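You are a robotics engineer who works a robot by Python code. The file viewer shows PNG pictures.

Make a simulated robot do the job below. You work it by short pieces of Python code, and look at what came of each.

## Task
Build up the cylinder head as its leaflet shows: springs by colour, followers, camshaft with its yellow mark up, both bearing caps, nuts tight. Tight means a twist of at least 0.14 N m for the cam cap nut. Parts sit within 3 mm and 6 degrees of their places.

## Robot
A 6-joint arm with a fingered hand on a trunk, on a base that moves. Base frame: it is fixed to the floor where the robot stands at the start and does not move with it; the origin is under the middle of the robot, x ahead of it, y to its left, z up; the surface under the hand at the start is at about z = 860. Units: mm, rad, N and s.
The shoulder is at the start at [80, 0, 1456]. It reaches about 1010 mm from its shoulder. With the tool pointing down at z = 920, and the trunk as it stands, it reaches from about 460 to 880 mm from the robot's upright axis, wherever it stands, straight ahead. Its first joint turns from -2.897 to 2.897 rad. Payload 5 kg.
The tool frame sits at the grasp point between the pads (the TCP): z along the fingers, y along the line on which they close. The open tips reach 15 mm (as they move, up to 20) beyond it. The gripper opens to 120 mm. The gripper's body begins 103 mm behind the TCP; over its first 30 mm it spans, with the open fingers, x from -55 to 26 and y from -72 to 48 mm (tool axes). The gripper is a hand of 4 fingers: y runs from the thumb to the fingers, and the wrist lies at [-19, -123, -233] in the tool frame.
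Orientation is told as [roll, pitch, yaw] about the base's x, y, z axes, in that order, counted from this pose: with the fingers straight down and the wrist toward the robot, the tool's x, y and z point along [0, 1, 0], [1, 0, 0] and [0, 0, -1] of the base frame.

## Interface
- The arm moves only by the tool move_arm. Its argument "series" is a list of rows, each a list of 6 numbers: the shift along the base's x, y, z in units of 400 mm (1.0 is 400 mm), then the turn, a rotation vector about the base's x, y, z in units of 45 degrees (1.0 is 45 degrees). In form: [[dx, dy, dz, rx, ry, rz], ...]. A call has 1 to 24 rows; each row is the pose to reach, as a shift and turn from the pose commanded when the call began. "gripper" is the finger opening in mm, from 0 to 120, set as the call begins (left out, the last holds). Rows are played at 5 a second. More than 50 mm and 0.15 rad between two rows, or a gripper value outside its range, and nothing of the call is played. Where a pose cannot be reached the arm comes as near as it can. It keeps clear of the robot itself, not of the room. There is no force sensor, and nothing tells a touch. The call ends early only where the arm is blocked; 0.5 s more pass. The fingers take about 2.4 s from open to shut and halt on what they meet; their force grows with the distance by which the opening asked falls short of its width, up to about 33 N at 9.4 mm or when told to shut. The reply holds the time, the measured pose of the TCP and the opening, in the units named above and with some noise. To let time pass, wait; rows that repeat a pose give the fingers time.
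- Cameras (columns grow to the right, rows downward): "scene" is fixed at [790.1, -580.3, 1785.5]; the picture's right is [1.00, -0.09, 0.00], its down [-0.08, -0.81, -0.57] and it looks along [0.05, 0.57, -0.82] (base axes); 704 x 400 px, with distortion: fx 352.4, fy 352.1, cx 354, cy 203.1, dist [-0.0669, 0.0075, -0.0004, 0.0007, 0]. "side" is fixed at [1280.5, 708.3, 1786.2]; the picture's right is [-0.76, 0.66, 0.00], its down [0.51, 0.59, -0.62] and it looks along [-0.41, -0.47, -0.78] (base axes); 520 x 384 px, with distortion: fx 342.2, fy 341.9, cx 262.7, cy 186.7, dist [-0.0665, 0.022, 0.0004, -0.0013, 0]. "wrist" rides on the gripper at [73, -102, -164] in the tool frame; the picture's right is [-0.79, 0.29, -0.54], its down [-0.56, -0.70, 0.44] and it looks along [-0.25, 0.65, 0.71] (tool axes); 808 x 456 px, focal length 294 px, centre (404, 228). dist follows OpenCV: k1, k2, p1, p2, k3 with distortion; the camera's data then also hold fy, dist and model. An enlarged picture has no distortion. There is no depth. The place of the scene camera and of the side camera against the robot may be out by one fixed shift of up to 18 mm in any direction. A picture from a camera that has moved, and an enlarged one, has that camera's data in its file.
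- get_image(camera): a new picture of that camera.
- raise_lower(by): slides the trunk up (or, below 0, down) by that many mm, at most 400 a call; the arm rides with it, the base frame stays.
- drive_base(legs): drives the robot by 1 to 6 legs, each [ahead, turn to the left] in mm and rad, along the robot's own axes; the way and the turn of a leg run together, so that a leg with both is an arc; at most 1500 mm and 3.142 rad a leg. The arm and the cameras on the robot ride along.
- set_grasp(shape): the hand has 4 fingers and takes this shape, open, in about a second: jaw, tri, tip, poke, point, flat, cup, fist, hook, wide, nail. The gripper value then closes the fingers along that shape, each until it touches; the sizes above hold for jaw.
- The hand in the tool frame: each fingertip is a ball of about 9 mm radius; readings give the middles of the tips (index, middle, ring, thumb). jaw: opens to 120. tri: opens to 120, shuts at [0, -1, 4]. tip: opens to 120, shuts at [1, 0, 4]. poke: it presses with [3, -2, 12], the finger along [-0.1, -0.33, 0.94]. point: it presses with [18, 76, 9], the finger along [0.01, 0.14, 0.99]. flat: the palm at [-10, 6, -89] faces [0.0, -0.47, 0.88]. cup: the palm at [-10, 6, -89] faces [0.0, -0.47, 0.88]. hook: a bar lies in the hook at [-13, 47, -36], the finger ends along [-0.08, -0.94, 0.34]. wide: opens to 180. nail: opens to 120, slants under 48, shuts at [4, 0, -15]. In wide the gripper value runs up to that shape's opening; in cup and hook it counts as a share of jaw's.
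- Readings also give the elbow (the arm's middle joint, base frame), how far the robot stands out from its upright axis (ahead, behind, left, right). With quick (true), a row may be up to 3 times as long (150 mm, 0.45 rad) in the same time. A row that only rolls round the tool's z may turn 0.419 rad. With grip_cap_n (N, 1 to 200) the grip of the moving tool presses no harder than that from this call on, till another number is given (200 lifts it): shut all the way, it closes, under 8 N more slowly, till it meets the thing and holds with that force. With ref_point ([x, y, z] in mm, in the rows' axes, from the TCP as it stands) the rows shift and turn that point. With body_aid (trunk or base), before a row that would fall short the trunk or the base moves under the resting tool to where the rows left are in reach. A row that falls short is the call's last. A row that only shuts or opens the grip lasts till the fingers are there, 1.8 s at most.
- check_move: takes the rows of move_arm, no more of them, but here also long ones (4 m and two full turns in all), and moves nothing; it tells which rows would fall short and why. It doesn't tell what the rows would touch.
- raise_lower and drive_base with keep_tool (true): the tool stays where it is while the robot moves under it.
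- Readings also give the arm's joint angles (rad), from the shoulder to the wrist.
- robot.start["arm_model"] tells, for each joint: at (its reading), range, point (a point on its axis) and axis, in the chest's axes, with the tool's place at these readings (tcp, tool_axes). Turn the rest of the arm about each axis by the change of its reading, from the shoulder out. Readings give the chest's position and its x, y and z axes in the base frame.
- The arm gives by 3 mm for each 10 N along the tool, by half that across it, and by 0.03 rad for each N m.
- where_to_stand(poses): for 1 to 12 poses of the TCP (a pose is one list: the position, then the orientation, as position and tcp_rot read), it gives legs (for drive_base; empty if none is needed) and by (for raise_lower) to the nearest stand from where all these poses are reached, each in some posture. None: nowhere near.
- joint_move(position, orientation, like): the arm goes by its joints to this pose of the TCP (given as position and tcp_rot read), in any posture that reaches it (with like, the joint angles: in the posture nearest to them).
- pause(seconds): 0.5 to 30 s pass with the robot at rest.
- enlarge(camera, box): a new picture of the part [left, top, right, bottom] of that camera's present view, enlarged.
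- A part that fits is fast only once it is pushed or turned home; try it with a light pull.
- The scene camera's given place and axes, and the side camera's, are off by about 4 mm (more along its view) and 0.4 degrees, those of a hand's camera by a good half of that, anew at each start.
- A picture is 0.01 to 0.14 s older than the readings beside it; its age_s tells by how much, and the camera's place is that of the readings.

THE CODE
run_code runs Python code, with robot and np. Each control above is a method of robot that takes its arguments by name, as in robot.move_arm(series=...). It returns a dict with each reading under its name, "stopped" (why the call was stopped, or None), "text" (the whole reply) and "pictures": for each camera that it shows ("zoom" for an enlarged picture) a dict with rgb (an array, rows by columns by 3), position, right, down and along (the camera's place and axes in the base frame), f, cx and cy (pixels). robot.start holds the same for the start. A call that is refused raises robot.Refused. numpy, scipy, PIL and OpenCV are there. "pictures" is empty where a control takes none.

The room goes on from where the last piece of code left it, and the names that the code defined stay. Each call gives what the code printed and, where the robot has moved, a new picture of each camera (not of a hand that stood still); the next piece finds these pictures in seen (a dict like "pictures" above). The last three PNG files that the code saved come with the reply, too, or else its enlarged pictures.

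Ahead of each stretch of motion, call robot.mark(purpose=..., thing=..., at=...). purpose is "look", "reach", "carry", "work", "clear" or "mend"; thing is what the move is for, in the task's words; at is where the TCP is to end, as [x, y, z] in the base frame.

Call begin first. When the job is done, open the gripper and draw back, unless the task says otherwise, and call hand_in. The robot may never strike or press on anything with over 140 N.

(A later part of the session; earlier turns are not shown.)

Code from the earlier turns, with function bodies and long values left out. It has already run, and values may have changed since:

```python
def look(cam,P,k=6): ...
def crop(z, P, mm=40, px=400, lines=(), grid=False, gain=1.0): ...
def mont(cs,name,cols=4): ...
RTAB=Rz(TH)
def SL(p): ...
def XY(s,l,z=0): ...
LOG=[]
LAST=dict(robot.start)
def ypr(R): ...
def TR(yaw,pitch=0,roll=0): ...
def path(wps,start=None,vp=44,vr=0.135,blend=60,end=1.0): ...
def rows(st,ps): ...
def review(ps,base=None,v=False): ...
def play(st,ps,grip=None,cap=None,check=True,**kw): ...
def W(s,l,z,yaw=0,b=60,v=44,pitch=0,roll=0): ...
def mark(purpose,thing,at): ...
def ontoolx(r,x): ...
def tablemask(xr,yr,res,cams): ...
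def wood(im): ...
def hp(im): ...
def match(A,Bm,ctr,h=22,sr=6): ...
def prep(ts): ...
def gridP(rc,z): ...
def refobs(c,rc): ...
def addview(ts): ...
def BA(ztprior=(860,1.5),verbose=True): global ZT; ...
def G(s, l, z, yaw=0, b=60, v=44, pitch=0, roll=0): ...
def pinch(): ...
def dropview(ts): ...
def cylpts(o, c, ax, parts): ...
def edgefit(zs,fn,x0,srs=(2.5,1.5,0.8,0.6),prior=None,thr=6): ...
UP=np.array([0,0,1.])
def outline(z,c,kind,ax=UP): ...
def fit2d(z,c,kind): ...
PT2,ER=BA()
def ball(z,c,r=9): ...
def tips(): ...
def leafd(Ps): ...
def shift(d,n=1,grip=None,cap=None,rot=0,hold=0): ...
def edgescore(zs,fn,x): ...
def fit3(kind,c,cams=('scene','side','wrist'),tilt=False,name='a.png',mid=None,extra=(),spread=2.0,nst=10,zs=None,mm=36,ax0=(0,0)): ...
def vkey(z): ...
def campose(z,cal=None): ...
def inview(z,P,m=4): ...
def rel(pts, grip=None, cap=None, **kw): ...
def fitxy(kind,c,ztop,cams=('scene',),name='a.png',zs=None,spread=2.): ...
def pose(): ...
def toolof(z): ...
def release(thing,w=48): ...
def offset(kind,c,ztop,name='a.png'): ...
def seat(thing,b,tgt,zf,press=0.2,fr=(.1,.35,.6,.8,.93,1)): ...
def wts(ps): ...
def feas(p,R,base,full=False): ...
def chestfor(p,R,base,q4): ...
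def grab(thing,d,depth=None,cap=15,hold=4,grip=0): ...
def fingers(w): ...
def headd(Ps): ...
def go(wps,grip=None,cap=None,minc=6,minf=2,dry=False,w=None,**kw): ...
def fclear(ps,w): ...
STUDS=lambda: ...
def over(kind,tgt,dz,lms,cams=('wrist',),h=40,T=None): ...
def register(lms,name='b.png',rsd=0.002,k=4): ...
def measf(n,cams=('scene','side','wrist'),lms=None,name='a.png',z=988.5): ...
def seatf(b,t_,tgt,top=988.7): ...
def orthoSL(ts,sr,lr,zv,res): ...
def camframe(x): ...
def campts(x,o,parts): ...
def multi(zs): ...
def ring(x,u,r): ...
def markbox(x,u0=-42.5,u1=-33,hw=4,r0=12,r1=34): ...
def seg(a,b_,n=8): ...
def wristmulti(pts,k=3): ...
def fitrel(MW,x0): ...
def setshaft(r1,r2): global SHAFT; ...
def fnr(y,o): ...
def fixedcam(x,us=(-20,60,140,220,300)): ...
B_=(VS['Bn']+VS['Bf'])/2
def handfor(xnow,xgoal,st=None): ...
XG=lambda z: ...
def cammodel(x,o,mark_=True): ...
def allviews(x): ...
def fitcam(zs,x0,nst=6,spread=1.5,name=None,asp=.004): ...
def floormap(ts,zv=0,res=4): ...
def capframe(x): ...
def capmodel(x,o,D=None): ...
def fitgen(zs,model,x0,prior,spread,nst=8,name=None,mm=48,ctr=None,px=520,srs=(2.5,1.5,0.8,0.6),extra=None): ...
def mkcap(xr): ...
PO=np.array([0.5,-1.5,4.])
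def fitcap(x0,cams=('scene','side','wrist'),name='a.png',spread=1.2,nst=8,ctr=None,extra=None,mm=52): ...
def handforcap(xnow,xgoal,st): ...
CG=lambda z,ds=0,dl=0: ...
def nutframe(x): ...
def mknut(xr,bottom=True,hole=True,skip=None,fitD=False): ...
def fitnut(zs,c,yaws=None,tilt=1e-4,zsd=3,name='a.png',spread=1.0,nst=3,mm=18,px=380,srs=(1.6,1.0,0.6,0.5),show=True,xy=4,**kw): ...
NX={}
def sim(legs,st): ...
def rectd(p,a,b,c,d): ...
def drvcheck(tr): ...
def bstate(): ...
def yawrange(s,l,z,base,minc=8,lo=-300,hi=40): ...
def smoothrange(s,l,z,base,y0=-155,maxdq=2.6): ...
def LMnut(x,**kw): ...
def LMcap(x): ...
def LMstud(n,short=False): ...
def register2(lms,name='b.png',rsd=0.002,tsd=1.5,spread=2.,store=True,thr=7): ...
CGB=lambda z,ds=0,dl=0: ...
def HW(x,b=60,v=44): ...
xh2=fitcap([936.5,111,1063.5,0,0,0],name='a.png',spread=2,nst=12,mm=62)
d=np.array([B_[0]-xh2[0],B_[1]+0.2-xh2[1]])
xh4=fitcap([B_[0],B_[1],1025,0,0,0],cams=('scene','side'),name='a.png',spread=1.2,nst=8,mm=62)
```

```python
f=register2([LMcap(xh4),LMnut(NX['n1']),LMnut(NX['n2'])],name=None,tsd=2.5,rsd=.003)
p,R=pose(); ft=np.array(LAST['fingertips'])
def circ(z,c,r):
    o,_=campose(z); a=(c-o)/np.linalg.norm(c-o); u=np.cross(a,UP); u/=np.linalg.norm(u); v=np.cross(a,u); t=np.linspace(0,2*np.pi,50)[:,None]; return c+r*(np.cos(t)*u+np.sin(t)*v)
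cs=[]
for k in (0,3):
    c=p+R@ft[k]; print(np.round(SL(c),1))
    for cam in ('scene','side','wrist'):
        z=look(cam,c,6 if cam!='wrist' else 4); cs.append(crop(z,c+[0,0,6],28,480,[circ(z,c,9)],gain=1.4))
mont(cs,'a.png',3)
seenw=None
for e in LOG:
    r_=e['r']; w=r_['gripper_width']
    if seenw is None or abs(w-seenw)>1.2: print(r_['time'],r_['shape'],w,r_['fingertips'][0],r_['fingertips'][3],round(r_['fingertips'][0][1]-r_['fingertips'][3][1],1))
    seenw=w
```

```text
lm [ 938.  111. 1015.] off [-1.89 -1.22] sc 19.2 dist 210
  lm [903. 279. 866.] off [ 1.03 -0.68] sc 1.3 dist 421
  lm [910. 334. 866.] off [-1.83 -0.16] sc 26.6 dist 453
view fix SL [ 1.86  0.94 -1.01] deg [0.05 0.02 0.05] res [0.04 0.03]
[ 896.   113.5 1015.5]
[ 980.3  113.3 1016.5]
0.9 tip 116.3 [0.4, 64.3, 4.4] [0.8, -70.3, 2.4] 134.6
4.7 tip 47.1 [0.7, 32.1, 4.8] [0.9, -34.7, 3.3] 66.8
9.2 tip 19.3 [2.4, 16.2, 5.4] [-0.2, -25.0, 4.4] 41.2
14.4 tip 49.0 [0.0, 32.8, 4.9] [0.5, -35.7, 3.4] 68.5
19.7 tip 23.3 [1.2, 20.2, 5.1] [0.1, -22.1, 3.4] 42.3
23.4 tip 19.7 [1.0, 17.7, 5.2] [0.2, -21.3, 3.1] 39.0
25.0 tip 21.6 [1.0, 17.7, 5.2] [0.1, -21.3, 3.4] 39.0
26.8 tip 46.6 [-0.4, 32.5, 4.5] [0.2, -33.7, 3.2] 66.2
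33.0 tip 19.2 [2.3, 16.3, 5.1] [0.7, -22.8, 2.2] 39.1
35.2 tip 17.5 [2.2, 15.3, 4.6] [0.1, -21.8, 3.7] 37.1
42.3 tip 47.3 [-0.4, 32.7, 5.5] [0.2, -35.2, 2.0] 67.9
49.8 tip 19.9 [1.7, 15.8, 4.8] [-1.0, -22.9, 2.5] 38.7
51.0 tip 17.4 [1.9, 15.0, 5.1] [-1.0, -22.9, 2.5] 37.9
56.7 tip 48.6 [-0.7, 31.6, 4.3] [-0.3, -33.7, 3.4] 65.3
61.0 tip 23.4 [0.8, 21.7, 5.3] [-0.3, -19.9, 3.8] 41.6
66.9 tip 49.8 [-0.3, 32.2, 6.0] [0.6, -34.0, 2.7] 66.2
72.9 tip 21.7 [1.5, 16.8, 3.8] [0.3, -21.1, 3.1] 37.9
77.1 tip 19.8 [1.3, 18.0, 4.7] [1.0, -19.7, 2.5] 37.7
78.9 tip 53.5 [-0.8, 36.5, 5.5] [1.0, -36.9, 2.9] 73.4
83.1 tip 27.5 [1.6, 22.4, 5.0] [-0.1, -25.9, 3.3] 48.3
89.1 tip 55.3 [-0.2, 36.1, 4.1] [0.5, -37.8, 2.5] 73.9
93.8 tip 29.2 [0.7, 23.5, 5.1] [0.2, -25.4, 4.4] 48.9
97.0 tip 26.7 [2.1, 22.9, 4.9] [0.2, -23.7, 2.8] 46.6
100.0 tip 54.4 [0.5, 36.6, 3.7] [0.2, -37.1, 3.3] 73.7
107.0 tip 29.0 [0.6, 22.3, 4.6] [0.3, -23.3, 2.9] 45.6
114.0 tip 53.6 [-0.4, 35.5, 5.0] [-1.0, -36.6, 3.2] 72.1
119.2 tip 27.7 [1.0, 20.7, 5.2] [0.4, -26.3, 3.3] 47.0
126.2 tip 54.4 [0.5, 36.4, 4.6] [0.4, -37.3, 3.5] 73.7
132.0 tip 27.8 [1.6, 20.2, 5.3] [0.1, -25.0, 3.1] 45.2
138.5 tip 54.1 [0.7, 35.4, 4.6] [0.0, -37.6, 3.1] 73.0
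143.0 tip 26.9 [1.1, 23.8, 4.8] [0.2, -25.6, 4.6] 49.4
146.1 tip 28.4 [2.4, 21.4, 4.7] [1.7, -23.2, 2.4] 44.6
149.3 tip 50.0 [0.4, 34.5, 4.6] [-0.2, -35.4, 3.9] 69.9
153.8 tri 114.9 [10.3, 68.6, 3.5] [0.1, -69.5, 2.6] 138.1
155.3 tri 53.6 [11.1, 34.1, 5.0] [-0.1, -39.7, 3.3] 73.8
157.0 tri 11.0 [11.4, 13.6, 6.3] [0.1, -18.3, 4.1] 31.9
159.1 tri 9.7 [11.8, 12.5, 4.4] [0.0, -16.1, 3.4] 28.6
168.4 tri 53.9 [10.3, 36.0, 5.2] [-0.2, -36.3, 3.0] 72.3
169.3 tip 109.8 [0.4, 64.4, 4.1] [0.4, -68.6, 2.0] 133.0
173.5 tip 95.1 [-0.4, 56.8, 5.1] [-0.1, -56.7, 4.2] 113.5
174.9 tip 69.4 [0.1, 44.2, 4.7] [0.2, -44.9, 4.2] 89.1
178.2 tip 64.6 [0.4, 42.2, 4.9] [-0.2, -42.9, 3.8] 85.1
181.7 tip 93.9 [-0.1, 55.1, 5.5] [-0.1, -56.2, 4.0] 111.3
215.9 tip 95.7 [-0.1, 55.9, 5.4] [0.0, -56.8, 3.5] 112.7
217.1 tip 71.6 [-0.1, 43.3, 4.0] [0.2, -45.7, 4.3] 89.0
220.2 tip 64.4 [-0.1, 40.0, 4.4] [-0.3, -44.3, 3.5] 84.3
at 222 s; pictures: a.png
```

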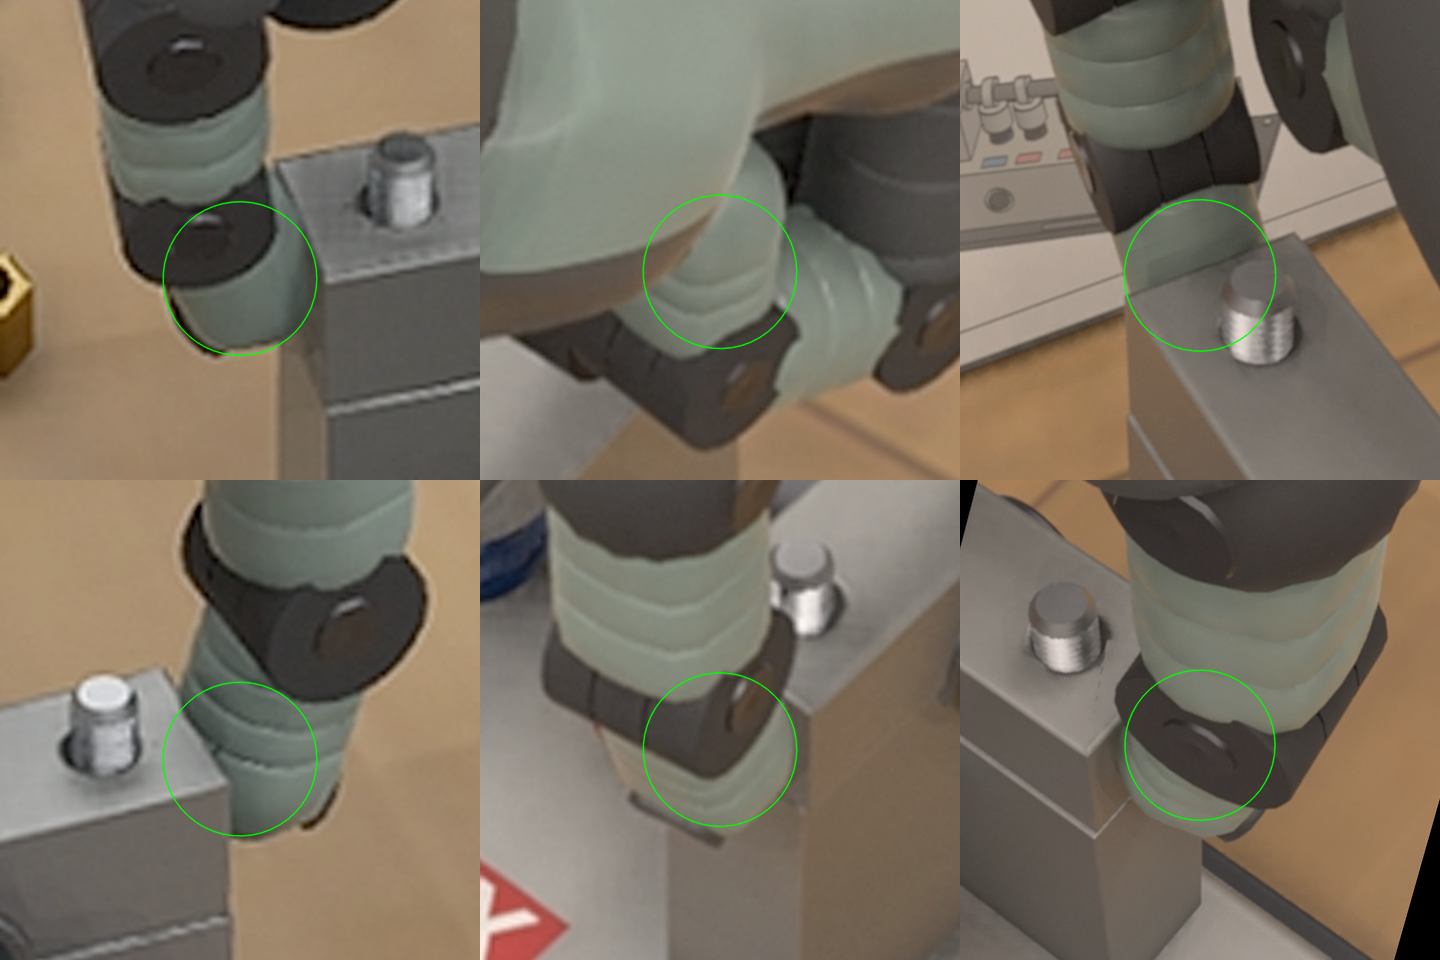

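```python
mark('clear','bearing cap',pose()[0]+[0,0,42])
r=rel([(0,0,0),(0,0,0),(0,2,14),(0,10,34),(0,20,44)],grip=86)
n='n1'; ny=np.degrees(NX[n][3])%60-120; print(ny)
wps=[G(925,195,1055,-160,b=60),G(NX[n][0],NX[n][1]-4,925,ny,b=45),G(NX[n][0],NX[n][1],873.5,ny,v=20)]
mark('reach','cam cap nut',wps[-1][0])
go(wps,grip=32,w=60)
print(LAST['fingertips'])
```

```text
t 224.8 SL [ 934.8  131.6 1064.7] rot [179.71  -0.06  -0.02] w 86.2 read-cam [ 0.8  2.3 -0.8] 
pinch [ 936.26  131.06 1060.74] [0.2, 52.2, 5.4] [-1.0, -53.0, 4.0]
-104.67220164905073
15 rows clear [211, 211, 213, 202, 194, 186, 176, 166, 157, 149, 142, 137, 127, 118, 113] max dq [0.08 0.06 0.   0.14 0.12 0.06 0.18]
fingers clear [28, 38, 52, 63, 64, 66, 66, 68, 71, 76, 78, 78, 80, 81, 82]
t 228.2 SL [903.5 278.2 878.7] rot [-104.79    0.08    0.16] w 32.7 read-cam [ 0.5  0.7 -1. ] 
pinch [904.38 279.54 874.66]
[[1.1, 24.6, 5.2], [-10.7, -3.4, -55.8], [-32.9, -7.8, -65.7], [-0.1, -25.5, 3.9]]
at 228 s; pictures: scene, wrist, side
```

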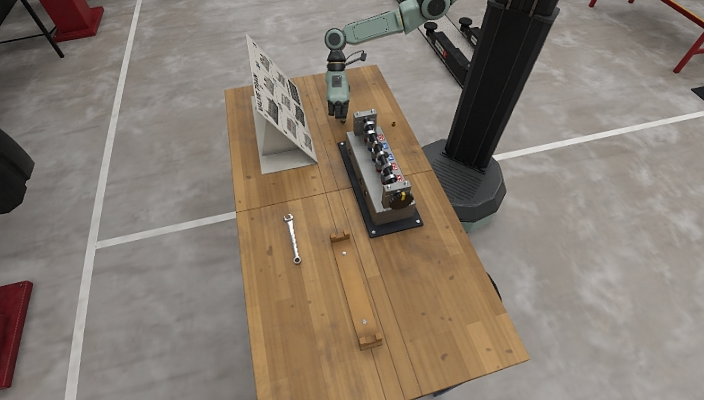

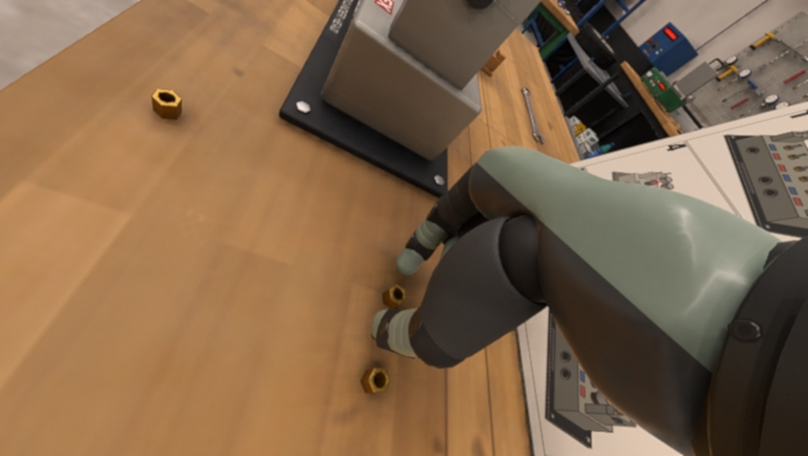

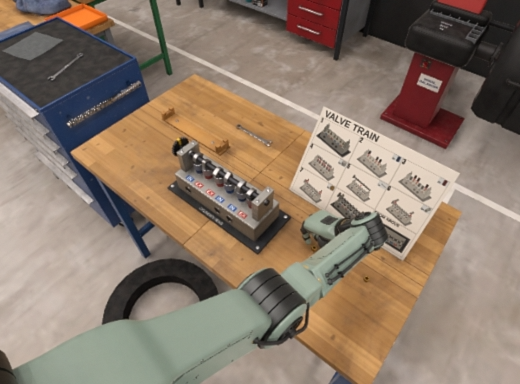

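```python
f=register2([LMnut(NX['n1']),LMnut(NX['n2']),LMnut(NX['n4'])],name='b.png',tsd=2.5,rsd=.003)
print('pinch',pinch(),'nut-pinch',np.round(NX['n1'][:3]-pinch(),2),ypr(pose()[1]))
def showtips(cams=('scene','side','wrist'),name='a.png',mm=36,px=500,extra=None,gain=1.4):
    p,R=pose(); ft=np.array(LAST['fingertips']); cs=[]; c=p+R@PO
    for cam in cams:
        z=look(cam,c,6 if cam!='wrist' else 3.5); cs.append(crop(z,c,mm,px,[circ(z,p+R@ft[k],9) for k in (0,3)]+(extra(z) if extra else []),gain=gain))
    mont(cs,name,3); return cs
showtips()
xcB=fitcap([B_[0],B_[1],1025,0,0,0],cams=('scene','side'),name='c.png',spread=1.2,nst=8,mm=62)
```

```text
lm [903. 279. 866.] off [ 1.4  -0.74] sc 17.1 dist 217
  lm [910. 334. 866.] off [ 0.65 -0.99] sc 15.8 dist 200
  lm [1080.  201.  866.] off [1.52 1.11] sc 21.1 dist 251
view fix SL [ 1.48 -0.25  0.6 ] deg [ 0.02 -0.05  0.05] res [0.14 0.13 0.02]
pinch [906.07887683 279.25790036 875.15748489] nut-pinch [-2.59 -0.48 -3.28] [-104.74218962    0.10813014    0.20340284]
[ 938.42  111.21 1024.78] deg [-0.2   0.08  0.36] res 0.63 [50.7 50.7 50.7 50.7]
at 228 s; pictures: b.png, a.png, c.png
```

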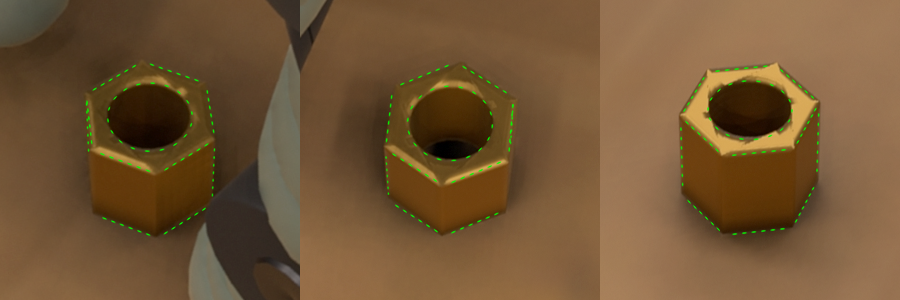

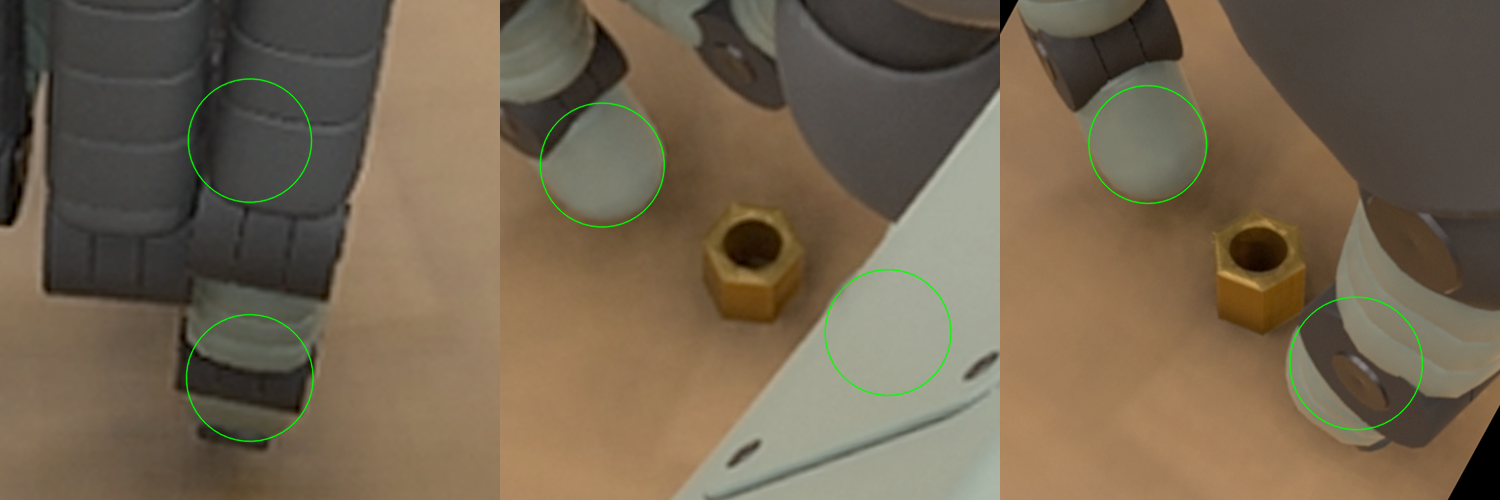

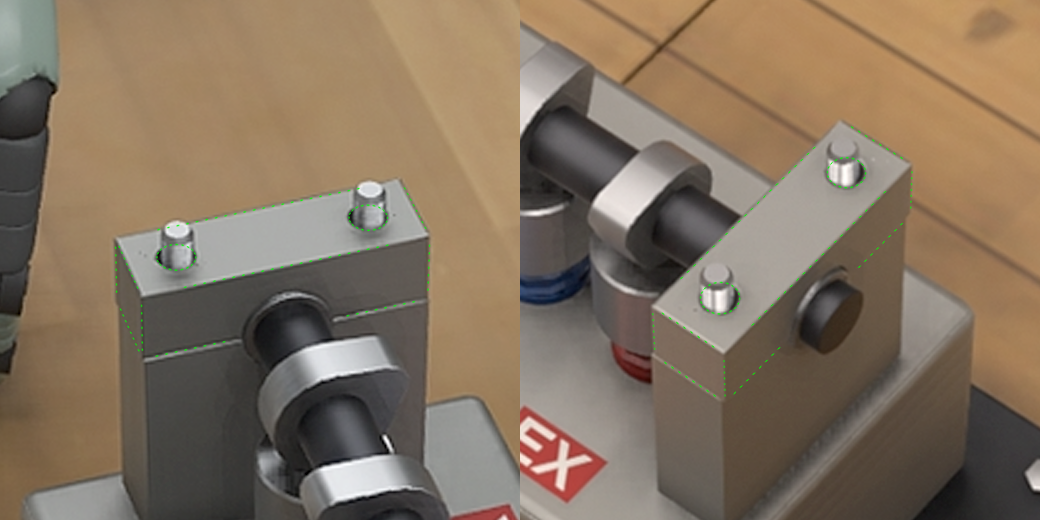

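```python
def picknut(n,zc=869.7,cap=12):
    d=np.r_[NX[n][:2],zc]-pinch(); print('corr',np.round(d,2))
    mark('reach','cam cap nut',pose()[0]+RTAB@d)
    return rel([tuple(d*[1,1,.7])]+[tuple(d)]*5,grip=0,cap=cap)
r=picknut('n1')
f=register2([LMnut(NX['n2']),LMnut(NX['n4'])],name=None,tsd=2.5,rsd=.003)
def nutinhand(c,yaw,cams=('wrist',),zsd=.3,tilt=1e-4,name='b.png',**kw):
    zs=[look(cam,XY(*c[:3])-[0,0,6],6) for cam in cams]; nutinhand.zs=zs
    x=fitnut(zs,c,yaws=[yaw],zsd=zsd,tilt=tilt,nst=10,name=name,mm=24,px=480,**kw)
    p,R=pose(); t=R.T@(XY(*x[:3])-p); print('nut top in tool',np.round(t,2),'hex-tool yaw %.1f'%((np.degrees(x[3])-ypr(R)[0]+30)%60-30)); return x,t
xn,tn=nutinhand(NX['n1'],15.3)
print(pinch()); showtips();
```

```text
corr [-2.59 -0.48 -5.46]
t 229.8 SL [900.  276.  874.8] rot [-104.89   -0.32    0.13] w 12.2 read-cam [ 1.4  1.5 -0.2] 
pinch [900.87 277.32 870.81] [1.6, 12.3, 3.8] [-0.1, -13.5, 2.7]
  lm [910. 334. 866.] off [-0.71 -1.23] sc 15.7 dist 195
  lm [1080.  201.  866.] off [2.53 0.41] sc 22.3 dist 248
view fix SL [1.69 1.31 1.1 ] deg [0.03 0.   0.11] res [0.03 0.04]
[903.89 277.59 871.47] yaw 16.4 tilt [0. 0.] res 0.74 [10.1  9.8  9.7  9.4]
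nut top in tool [ 1.87 -0.9   4.4 ] hex-tool yaw 1.2
[902.71085882 278.5233446  871.86616811]
at 230 s; pictures: scene, wrist, side, b.png, a.png
```

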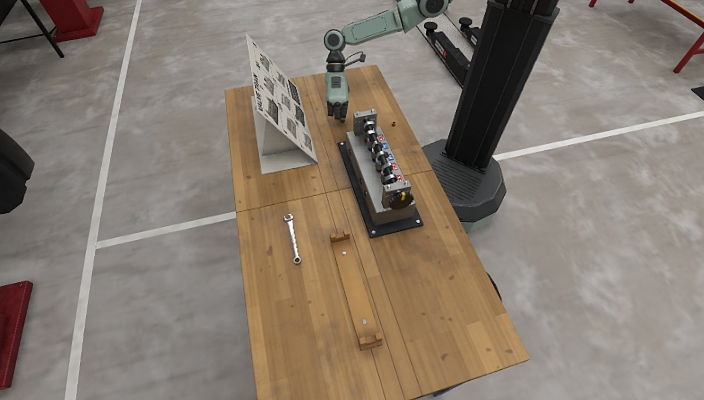

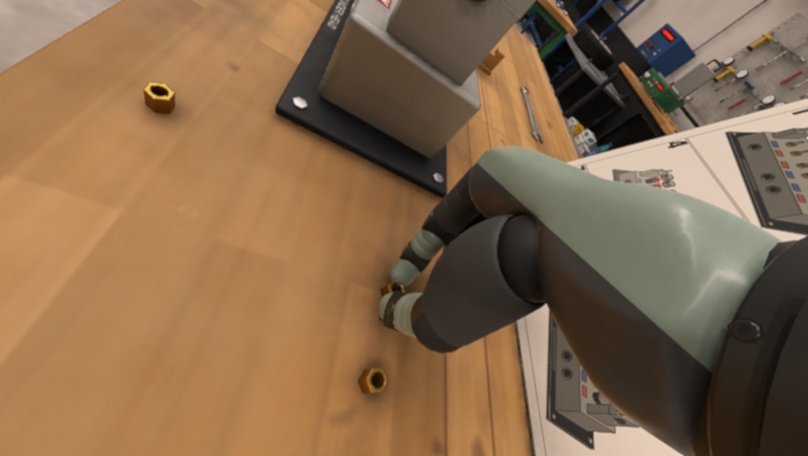

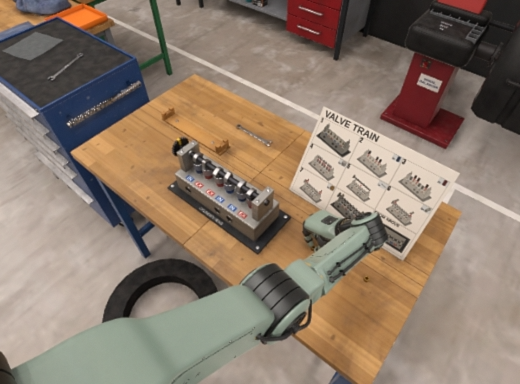

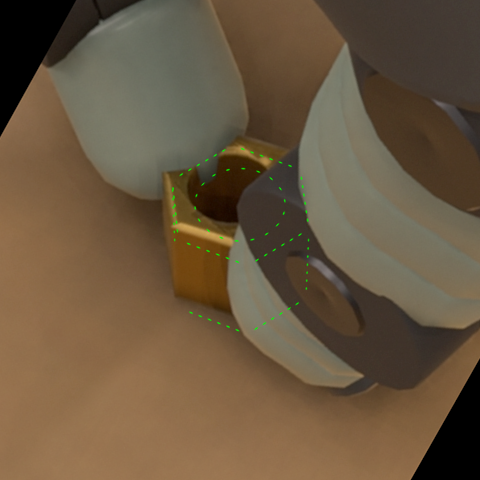

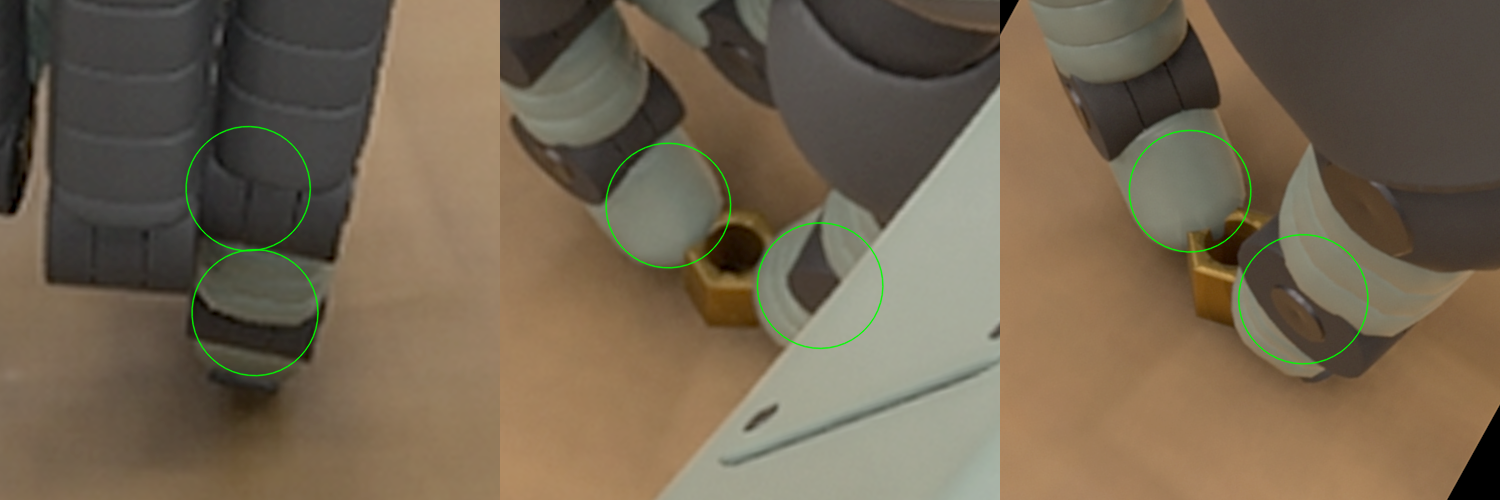

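```python
def occl(P,o,st=None,ft=None,mg=0.8):
    p,R=POSE_ if st is None else st; ft=np.array(LAST['fingertips']) if ft is None else ft
    yi,yt=ft[0][1]+1,ft[3][1]-2
    S=[]
    for a,b_,ra,rb in [((1,yi,4.5),(1.5,yi+8,-13),9,11),((1.5,yi+8,-13),(3,yi+22,-42),11,12),((0,yt,4),(0,yt-9,-15),10,13),((0,yt-9,-15),(0,yt-24,-48),12,15)]:
        for t in np.linspace(0,1,6): S.append(np.r_[p+R@(np.array(a)*(1-t)+np.array(b_)*t),ra*(1-t)+rb*t+mg])
    S=np.array(S); D=o-P; D/=np.linalg.norm(D,axis=1,keepdims=True); V=S[None,:,:3]-P[:,None,:]; t=np.maximum((V*D[:,None,:]).sum(-1),0)
    return (np.linalg.norm(V-t[...,None]*D[:,None,:],axis=-1)<S[None,:,3]).any(1)
_mk0=mknut if '_mk0' not in globals() else _mk0
def mknut(xr,held=False,**kw):
    m=_mk0(xr,**kw)
    if not held: return m
    cache={}
    def model(x,o):
        k=tuple(np.round(o,1))
        if k not in cache:
            v=~occl(m(np.array(xr),o)[0],o)
            if v.sum()<3: v[:3]=True
            cache[k]=v
        P,T=m(x,o); return P[cache[k]],T[cache[k]]
    return model
def nutinhand(c,yaws,cams=('wrist',),zsd=.3,tilt=1e-4,name='b.png',nst=14,spread=1.2,**kw):
    global POSE_; POSE_=pose()
    zs=[look(cam,XY(*c[:3])-[0,0,6],6) for cam in cams]; nutinhand.zs=zs
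    x=fitnut(zs,c,yaws=np.atleast_1d(yaws),zsd=zsd,tilt=tilt,nst=nst,name=name,mm=20,px=500,held=True,spread=spread,**kw)
    p,R=POSE_; t=R.T@(XY(*x[:3])-p); print('nut top in tool',np.round(t,2),'hex-tool yaw %.1f'%((np.degrees(x[3])-ypr(R)[0]+30)%60-30)); return x,t
xn,tn=nutinhand(NX['n1'],15.3,cams=('wrist','side'),zsd=2,tilt=.05)
xn,tn=nutinhand(NX['n1'],15.3,cams=('wrist','side'),zsd=.01,name='c.png')
```

```text
[901.58 275.46 867.81] yaw 17.8 tilt [1.  0.3] res 0.42 [38.3 36.2 34.  33.1]
nut top in tool [0.18 1.72 8.07] hex-tool yaw 2.6
[903.36 276.28 871.88] yaw 18.1 tilt [0. 0.] res 0.61 [41.5 34.9 34.4 34.3]
nut top in tool [1.7 0.5 4. ] hex-tool yaw 2.8
at 230 s; pictures: b.png, c.png
```

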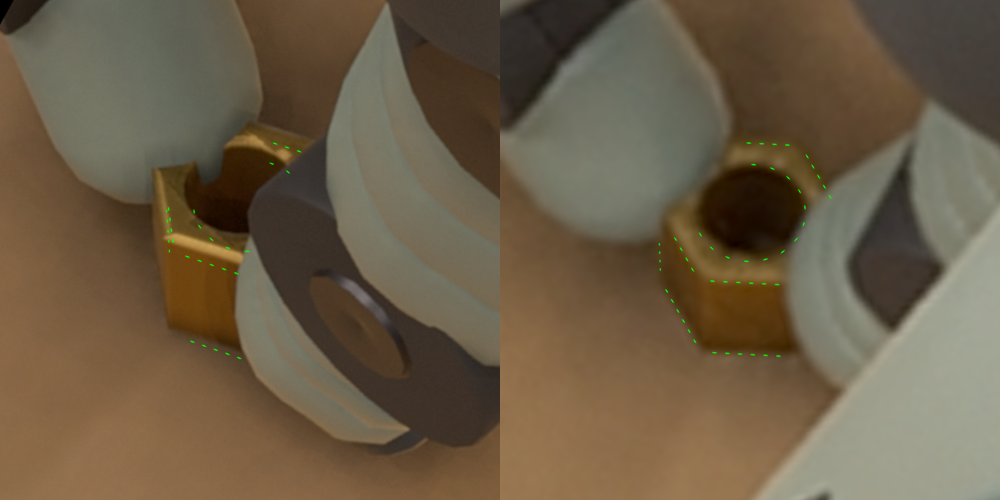

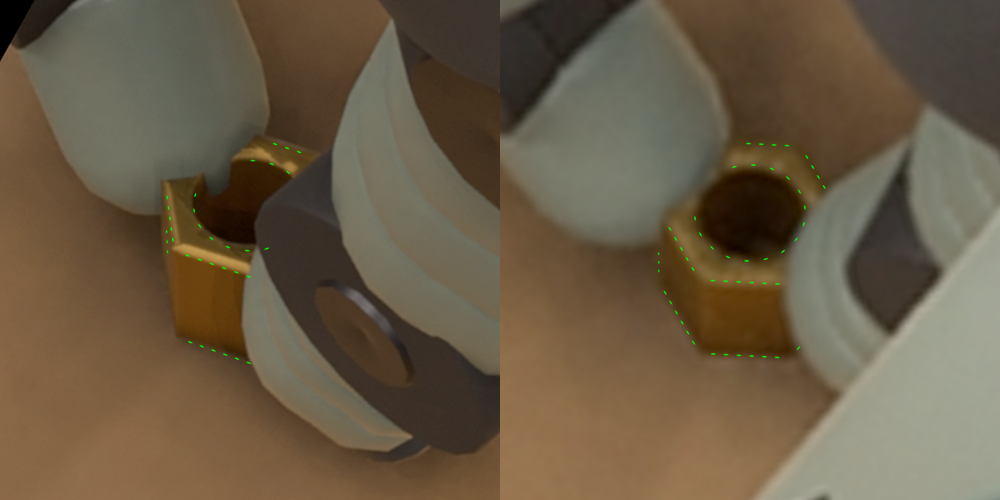

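```python
def GN(s,l,ztop,yaw,t,b=60,v=44):   # waypoint for the held nut's top middle (t: its place in the tool frame)
    R=TR(yaw); return (XY(s,l,ztop)-R@np.array(t),R,b,v)
ST={n:SL(PT2[n]) for n in ['An','Af','Bn','Bf']}
y0=ypr(pose()[1])[0]
wps=[GN(xn[0],xn[1],895,y0,tn,b=10,v=10),GN(xn[0]+2,xn[1]-15,975,y0+8,tn,b=50),GN(912,175,1075,-75,tn,b=50),GN(*ST['Bn'][:2],1068,-62,tn,b=12),GN(*ST['Bn'][:2],1051,-62,tn,v=12)]
_,ps=path(wps); print([np.round(SL(p)).tolist() for p,R in ps])
mark('carry','cam cap nut',wps[-1][0])
go(wps,w=13)
print(LAST['fingertips'])
```

```text
[[902.0, 277.0, 884.0], [902.0, 277.0, 894.0], [902.0, 276.0, 906.0], [903.0, 270.0, 935.0], [904.0, 258.0, 975.0], [906.0, 235.0, 1010.0], [908.0, 207.0, 1042.0], [910.0, 178.0, 1067.0], [912.0, 141.0, 1075.0], [913.0, 117.0, 1072.0], [913.0, 110.0, 1064.0], [913.0, 110.0, 1055.0]]
12 rows clear [116, 120, 126, 141, 162, 183, 201, 216, 217, 213, 208, 204] max dq [0.06 0.06 0.   0.11 0.02 0.12 0.08]
fingers clear [95, 94, 93, 93, 85, 70, 61, 47, 29, 24, 18, 10]
t 232.7 SL [ 912.5  110.4 1051.4] rot [-62.32   0.5    0.07] w 10.9 read-cam [-1.4  0.9 -1.3] 
pinch [ 912.27  112.   1047.44]
[[1.5, 13.5, 5.9], [-10.6, -2.7, -68.9], [-34.0, -4.6, -78.0], [0.6, -12.9, 3.2]]
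at 233 s; pictures: scene, wrist, side
```

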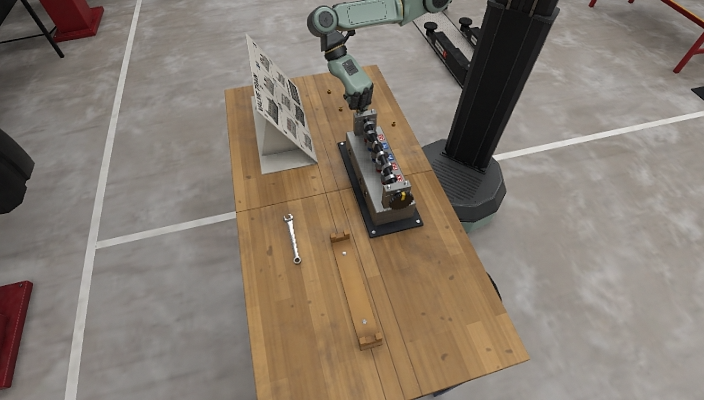

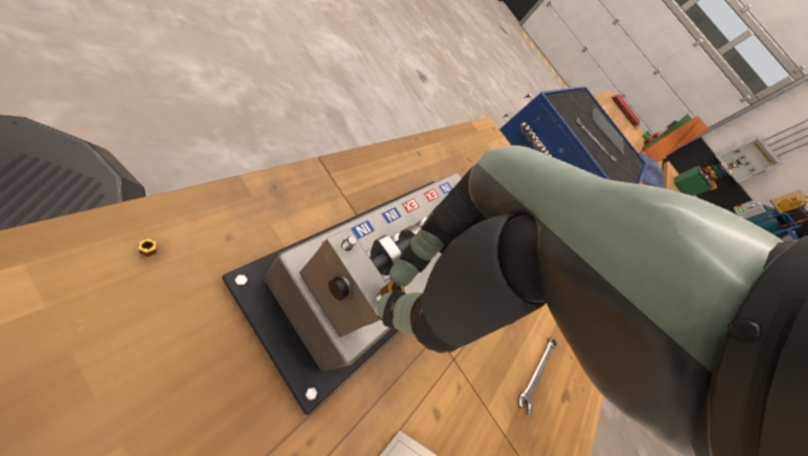

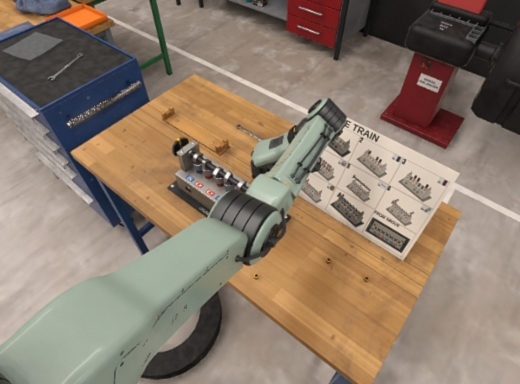

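```python
f=register2([LMcap(xcB),LMstud('Bf',True),LMnut(NX['n4'])],name='b.png',tsd=2.5,rsd=.003)
print('pinch',pinch(),ypr(pose()[1]))
p,R=pose(); c=SL(p+R@tn); print('nut expected',c)
showtips(cams=('scene','wrist'),mm=30,px=700,extra=lambda z:[np.array([a-t*.2,a+t*.2]) for a,t in zip(*cylpts(campose(z)[0],PT2['Bn'],UP,[('c',3.3,0,'all'),('s',4,-1,-9)]))]);
```

```text
lm [ 938.  111. 1015.] off [ 0.6  -0.43] sc 21.0 dist 236
  lm [ 963.  111. 1030.] off [ 0.54 -0.21] sc 28.1 dist 226
  lm [1080.  201.  866.] off [ 1.41 -0.05] sc 26.6 dist 383
view fix SL [0.41 0.47 0.79] deg [0.1  0.07 0.12] res [0.13 0.14 0.07]
pinch [ 912.72257989  112.727661   1048.03911056] [-62.20442088   0.6208425    0.05252455]
nut expected [ 914.71816261  111.51373927 1048.01979018]
at 233 s; pictures: b.png, a.png
```

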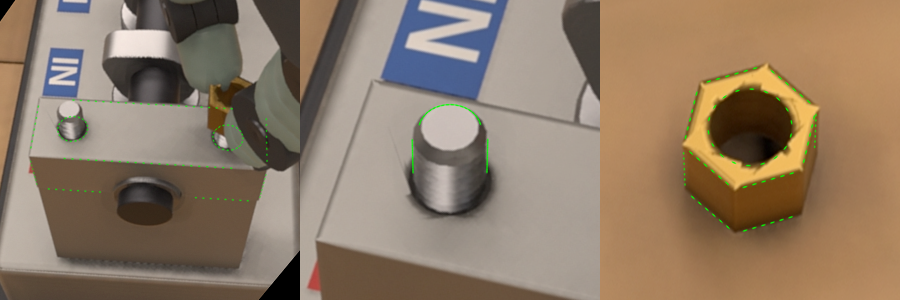

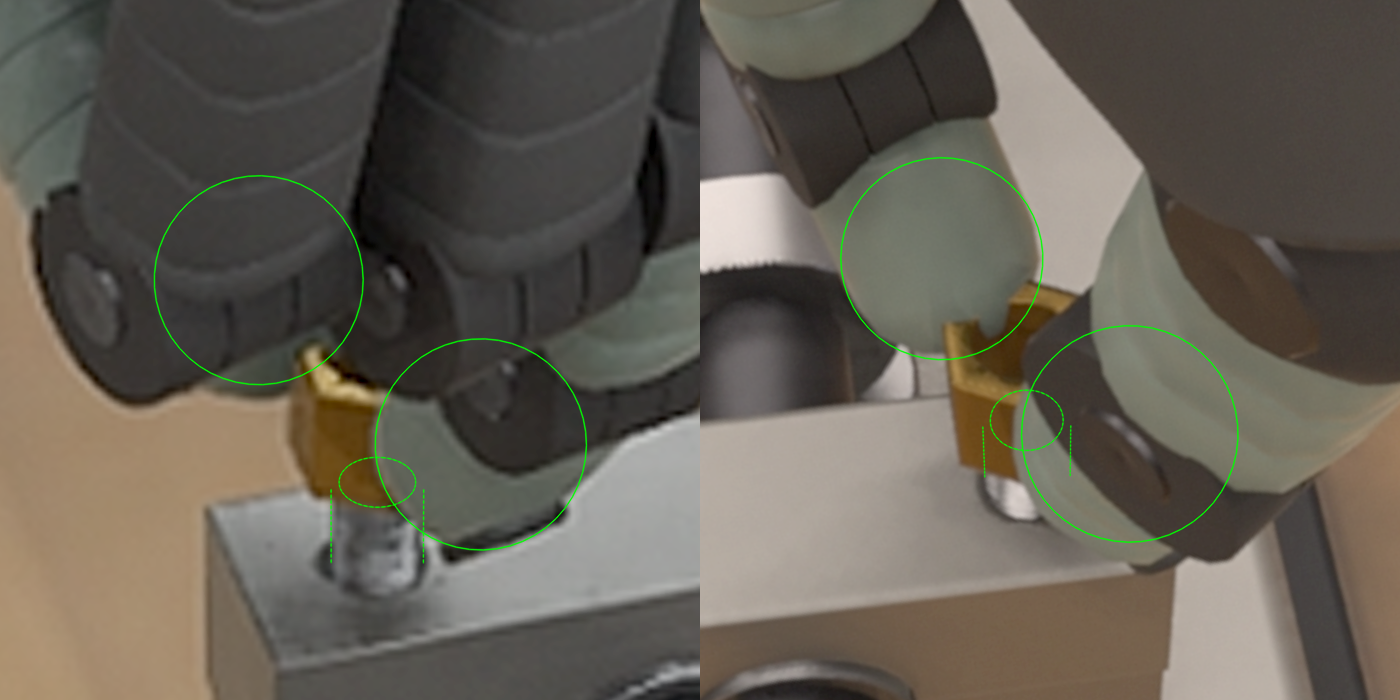

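```python
def occl(P,o,st=None,ft=None,mg=0.3):
    p,R=POSE_ if st is None else st; ft=np.array(LAST['fingertips']) if ft is None else ft
    yi,yt=ft[0][1]+1,ft[3][1]-1.5
    S=[]
    for a,b_,ra,rb in [((1,yi,5),(1.5,yi+8,-13),9,11),((1.5,yi+8,-13),(3,yi+22,-42),11,12),((0,yt,4),(0,yt-9,-15),9.5,12.5),((0,yt-9,-15),(0,yt-24,-48),12,15),
                       ((-14,31,-42),(-13,3,-48),11,11),((-36,29,-42),(-35,-4,-54),11,11),((-14,31,-42),(-14,35,-80),11,12),((-36,29,-42),(-36,33,-80),11,12)]:
        for t in np.linspace(0,1,6): S.append(np.r_[p+R@(np.array(a)*(1-t)+np.array(b_)*t),ra*(1-t)+rb*t+mg])
    S=np.array(S); D=o-P; D/=np.linalg.norm(D,axis=1,keepdims=True); V=S[None,:,:3]-P[:,None,:]; t=np.maximum((V*D[:,None,:]).sum(-1),0)
    return (np.linalg.norm(V-t[...,None]*D[:,None,:],axis=-1)<S[None,:,3]).any(1)
xn2,tn2=nutinhand(c,0.6,cams=('wrist','scene'),zsd=1.5,tilt=1e-4,nst=20,spread=.8)
full=_mk0(xn2); cs=[]
for z in nutinhand.zs:
    P,T=full(xn2,campose(z)[0]); cs.append(crop(z,XY(*xn2[:3])-[0,0,8],18,600,[np.array([p_-t*.15,p_+t*.15]) for p_,t in zip(P,T)],gain=1.4))
mont(cs,'a.png'); print('to stud',np.round(ST['Bn']-xn2[:3],2))
```

```text
[ 914.93  111.55 1048.05] yaw 0.8 tilt [0. 0.] res 0.50 [53.1 52.3 52.  52. ]
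nut top in tool [1.9  0.57 3.97] hex-tool yaw 3.0
to stud [ -0.4   -1.05 -13.54]
at 233 s; pictures: b.png, a.png
```

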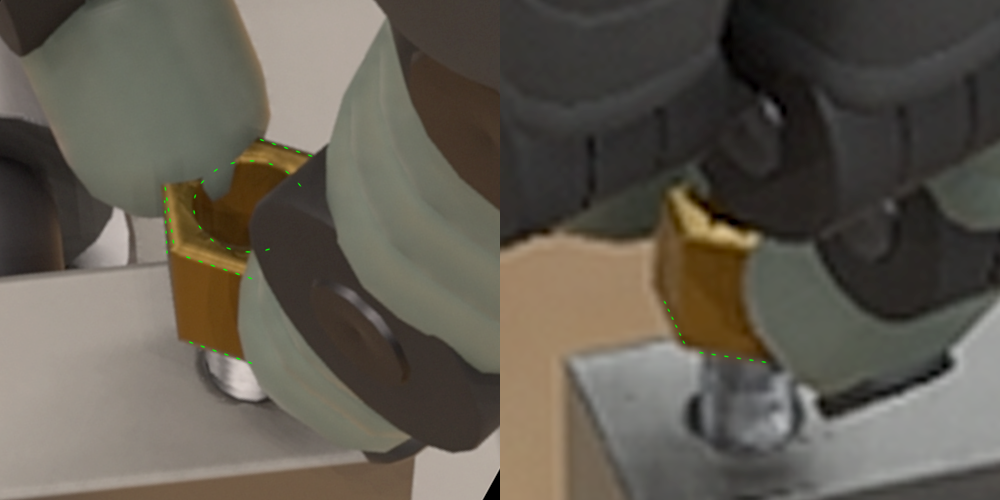

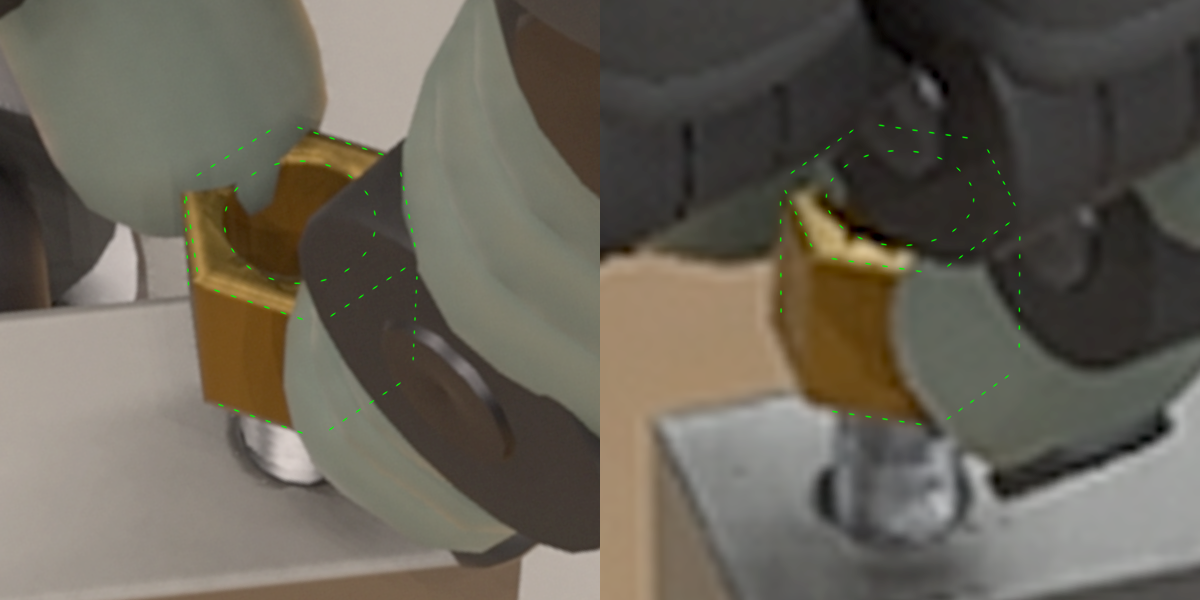

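```python
mark('carry','cam cap nut',pose()[0]+RTAB@np.array([-.3,-1,-7]))
r=rel([(-.3,-1,0),(-.3,-1,-2),(-.3,-1,-4.5),(-.3,-1,-7)])
def checknut(stud,ztop,yaw,lms,cams=('wrist','scene'),zsd=1.5,xy=4,tilt=1e-4,name='a.png',spread=.8,nst=14):
    register2(lms,name=None,tsd=2.5,rsd=.003); print('pinch',np.round(pinch(),2),np.round(ypr(pose()[1]),2),LAST['gripper_width'],LAST['fingertips'][0],LAST['fingertips'][3])
    x,t=nutinhand([*ST[stud][:2],ztop],yaw,cams=cams,zsd=zsd,tilt=tilt,nst=nst,spread=spread,name=None,xy=xy)
    full=_mk0(x); cs=[]
    for z in nutinhand.zs:
        P,T=full(x,campose(z)[0]); cs.append(crop(z,XY(*x[:3])-[0,0,8],20,520,[np.array([p_-t_*.12,p_+t_*.12]) for p_,t_ in zip(P,T)],gain=1.4))
    mont(cs,name); print('to stud',np.round(ST[stud]-x[:3],2)); return x,t
LB=lambda other:[LMcap(xcB),LMstud(other,True),LMnut(NX['n4'])]
xn3,tn3=checknut('Bn',1041,0.8,LB('Bf'))
```

```text
t 234.4 SL [ 912.3  110.  1045.5] rot [-62.29   0.52  -0.04] w 10.7 read-cam [-0.8  0.5  0.4] 
pinch [ 911.99  111.6  1041.53] [1.5, 13.5, 5.9] [0.6, -12.9, 3.2]
  lm [ 938.  111. 1015.] off [0.39 0.32] sc 19.9 dist 231
  lm [ 963.  111. 1030.] off [0.46 0.52] sc 27.3 dist 221
  lm [1080.  201.  866.] off [0.52 0.45] sc 26.1 dist 378
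view fix SL [0.43 0.19 1.16] deg [0.03 0.05 0.05] res [0.03 0.07 0.03]
pinch [ 912.38  111.85 1042.65] [-62.24   0.57  -0.07] 10.7 [1.5, 13.5, 5.9] [0.6, -12.9, 3.2]
[ 914.4   110.47 1042.3 ] yaw 59.0 tilt [ 0. -0.] res 0.61 [49.3 48.6 48.2 47.8]
nut top in tool [1.64 0.67 4.33] hex-tool yaw 1.3
to stud [ 0.13  0.03 -7.8 ]
at 234 s; pictures: scene, wrist, side, a.png
```

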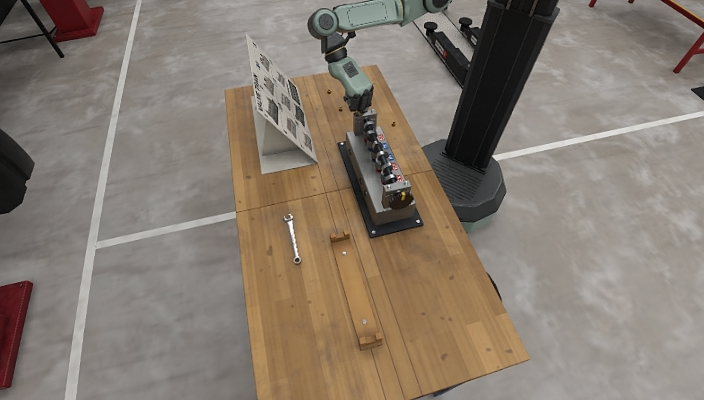

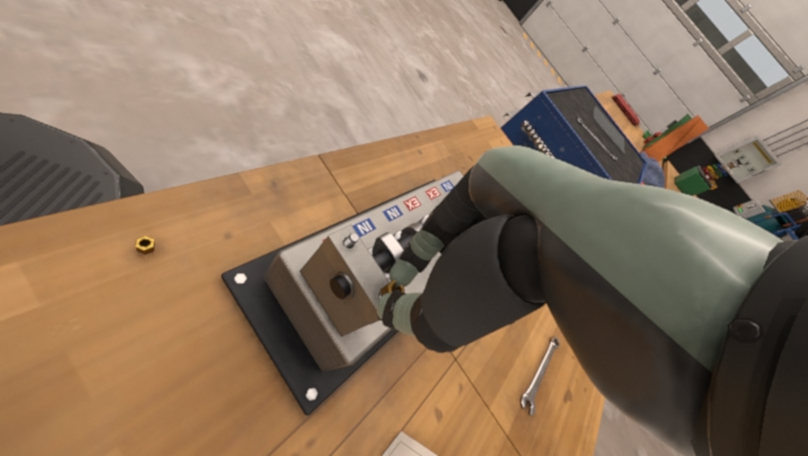

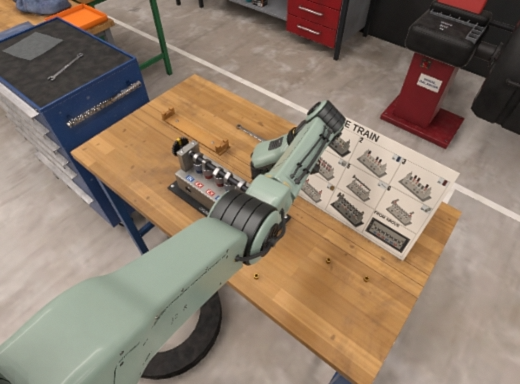

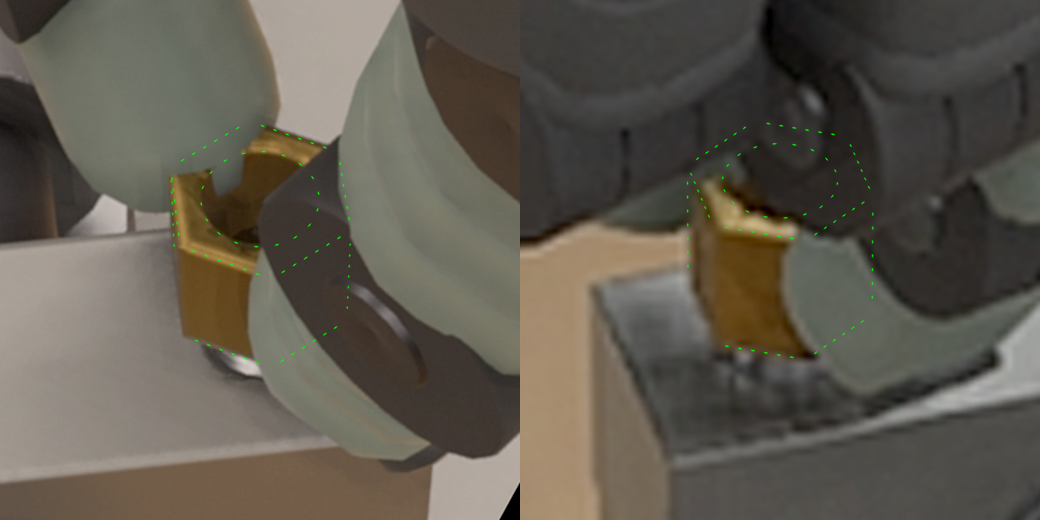

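```python
r=rel([(0,0,-1.5),(0,0,-3)])
xn3,tn3=checknut('Bn',1040.5,0.,LB('Bf'))
```

```text
t 235.1 SL [ 912.9  109.5 1043.3] rot [-62.16   0.4   -0.03] w 10.7 read-cam [-2.3  0.8  0.1] 
pinch [ 912.61  111.13 1039.34] [1.5, 13.5, 5.9] [0.7, -12.9, 2.8]
  lm [ 938.  111. 1015.] off [-0.01  0.6 ] sc 19.3 dist 229
  lm [ 963.  111. 1030.] off [0.05 0.86] sc 26.3 dist 219
  lm [1080.  201.  866.] off [0.55 0.15] sc 26.3 dist 375
view fix SL [0.08 0.15 1.89] deg [0.05 0.09 0.07] res [0.08 0.13 0.05]
pinch [ 912.6   111.39 1041.15] [-62.09   0.49  -0.09] 10.7 [1.5, 13.5, 5.9] [0.7, -12.9, 2.8]
[ 914.42  110.32 1042.07] yaw 58.0 tilt [ 0. -0.] res 0.50 [48.  47.8 47.4 47.3]
nut top in tool [1.61 0.29 3.07] hex-tool yaw 0.1
to stud [ 0.11  0.17 -7.56]
at 235 s; pictures: scene, wrist, side, a.png
```

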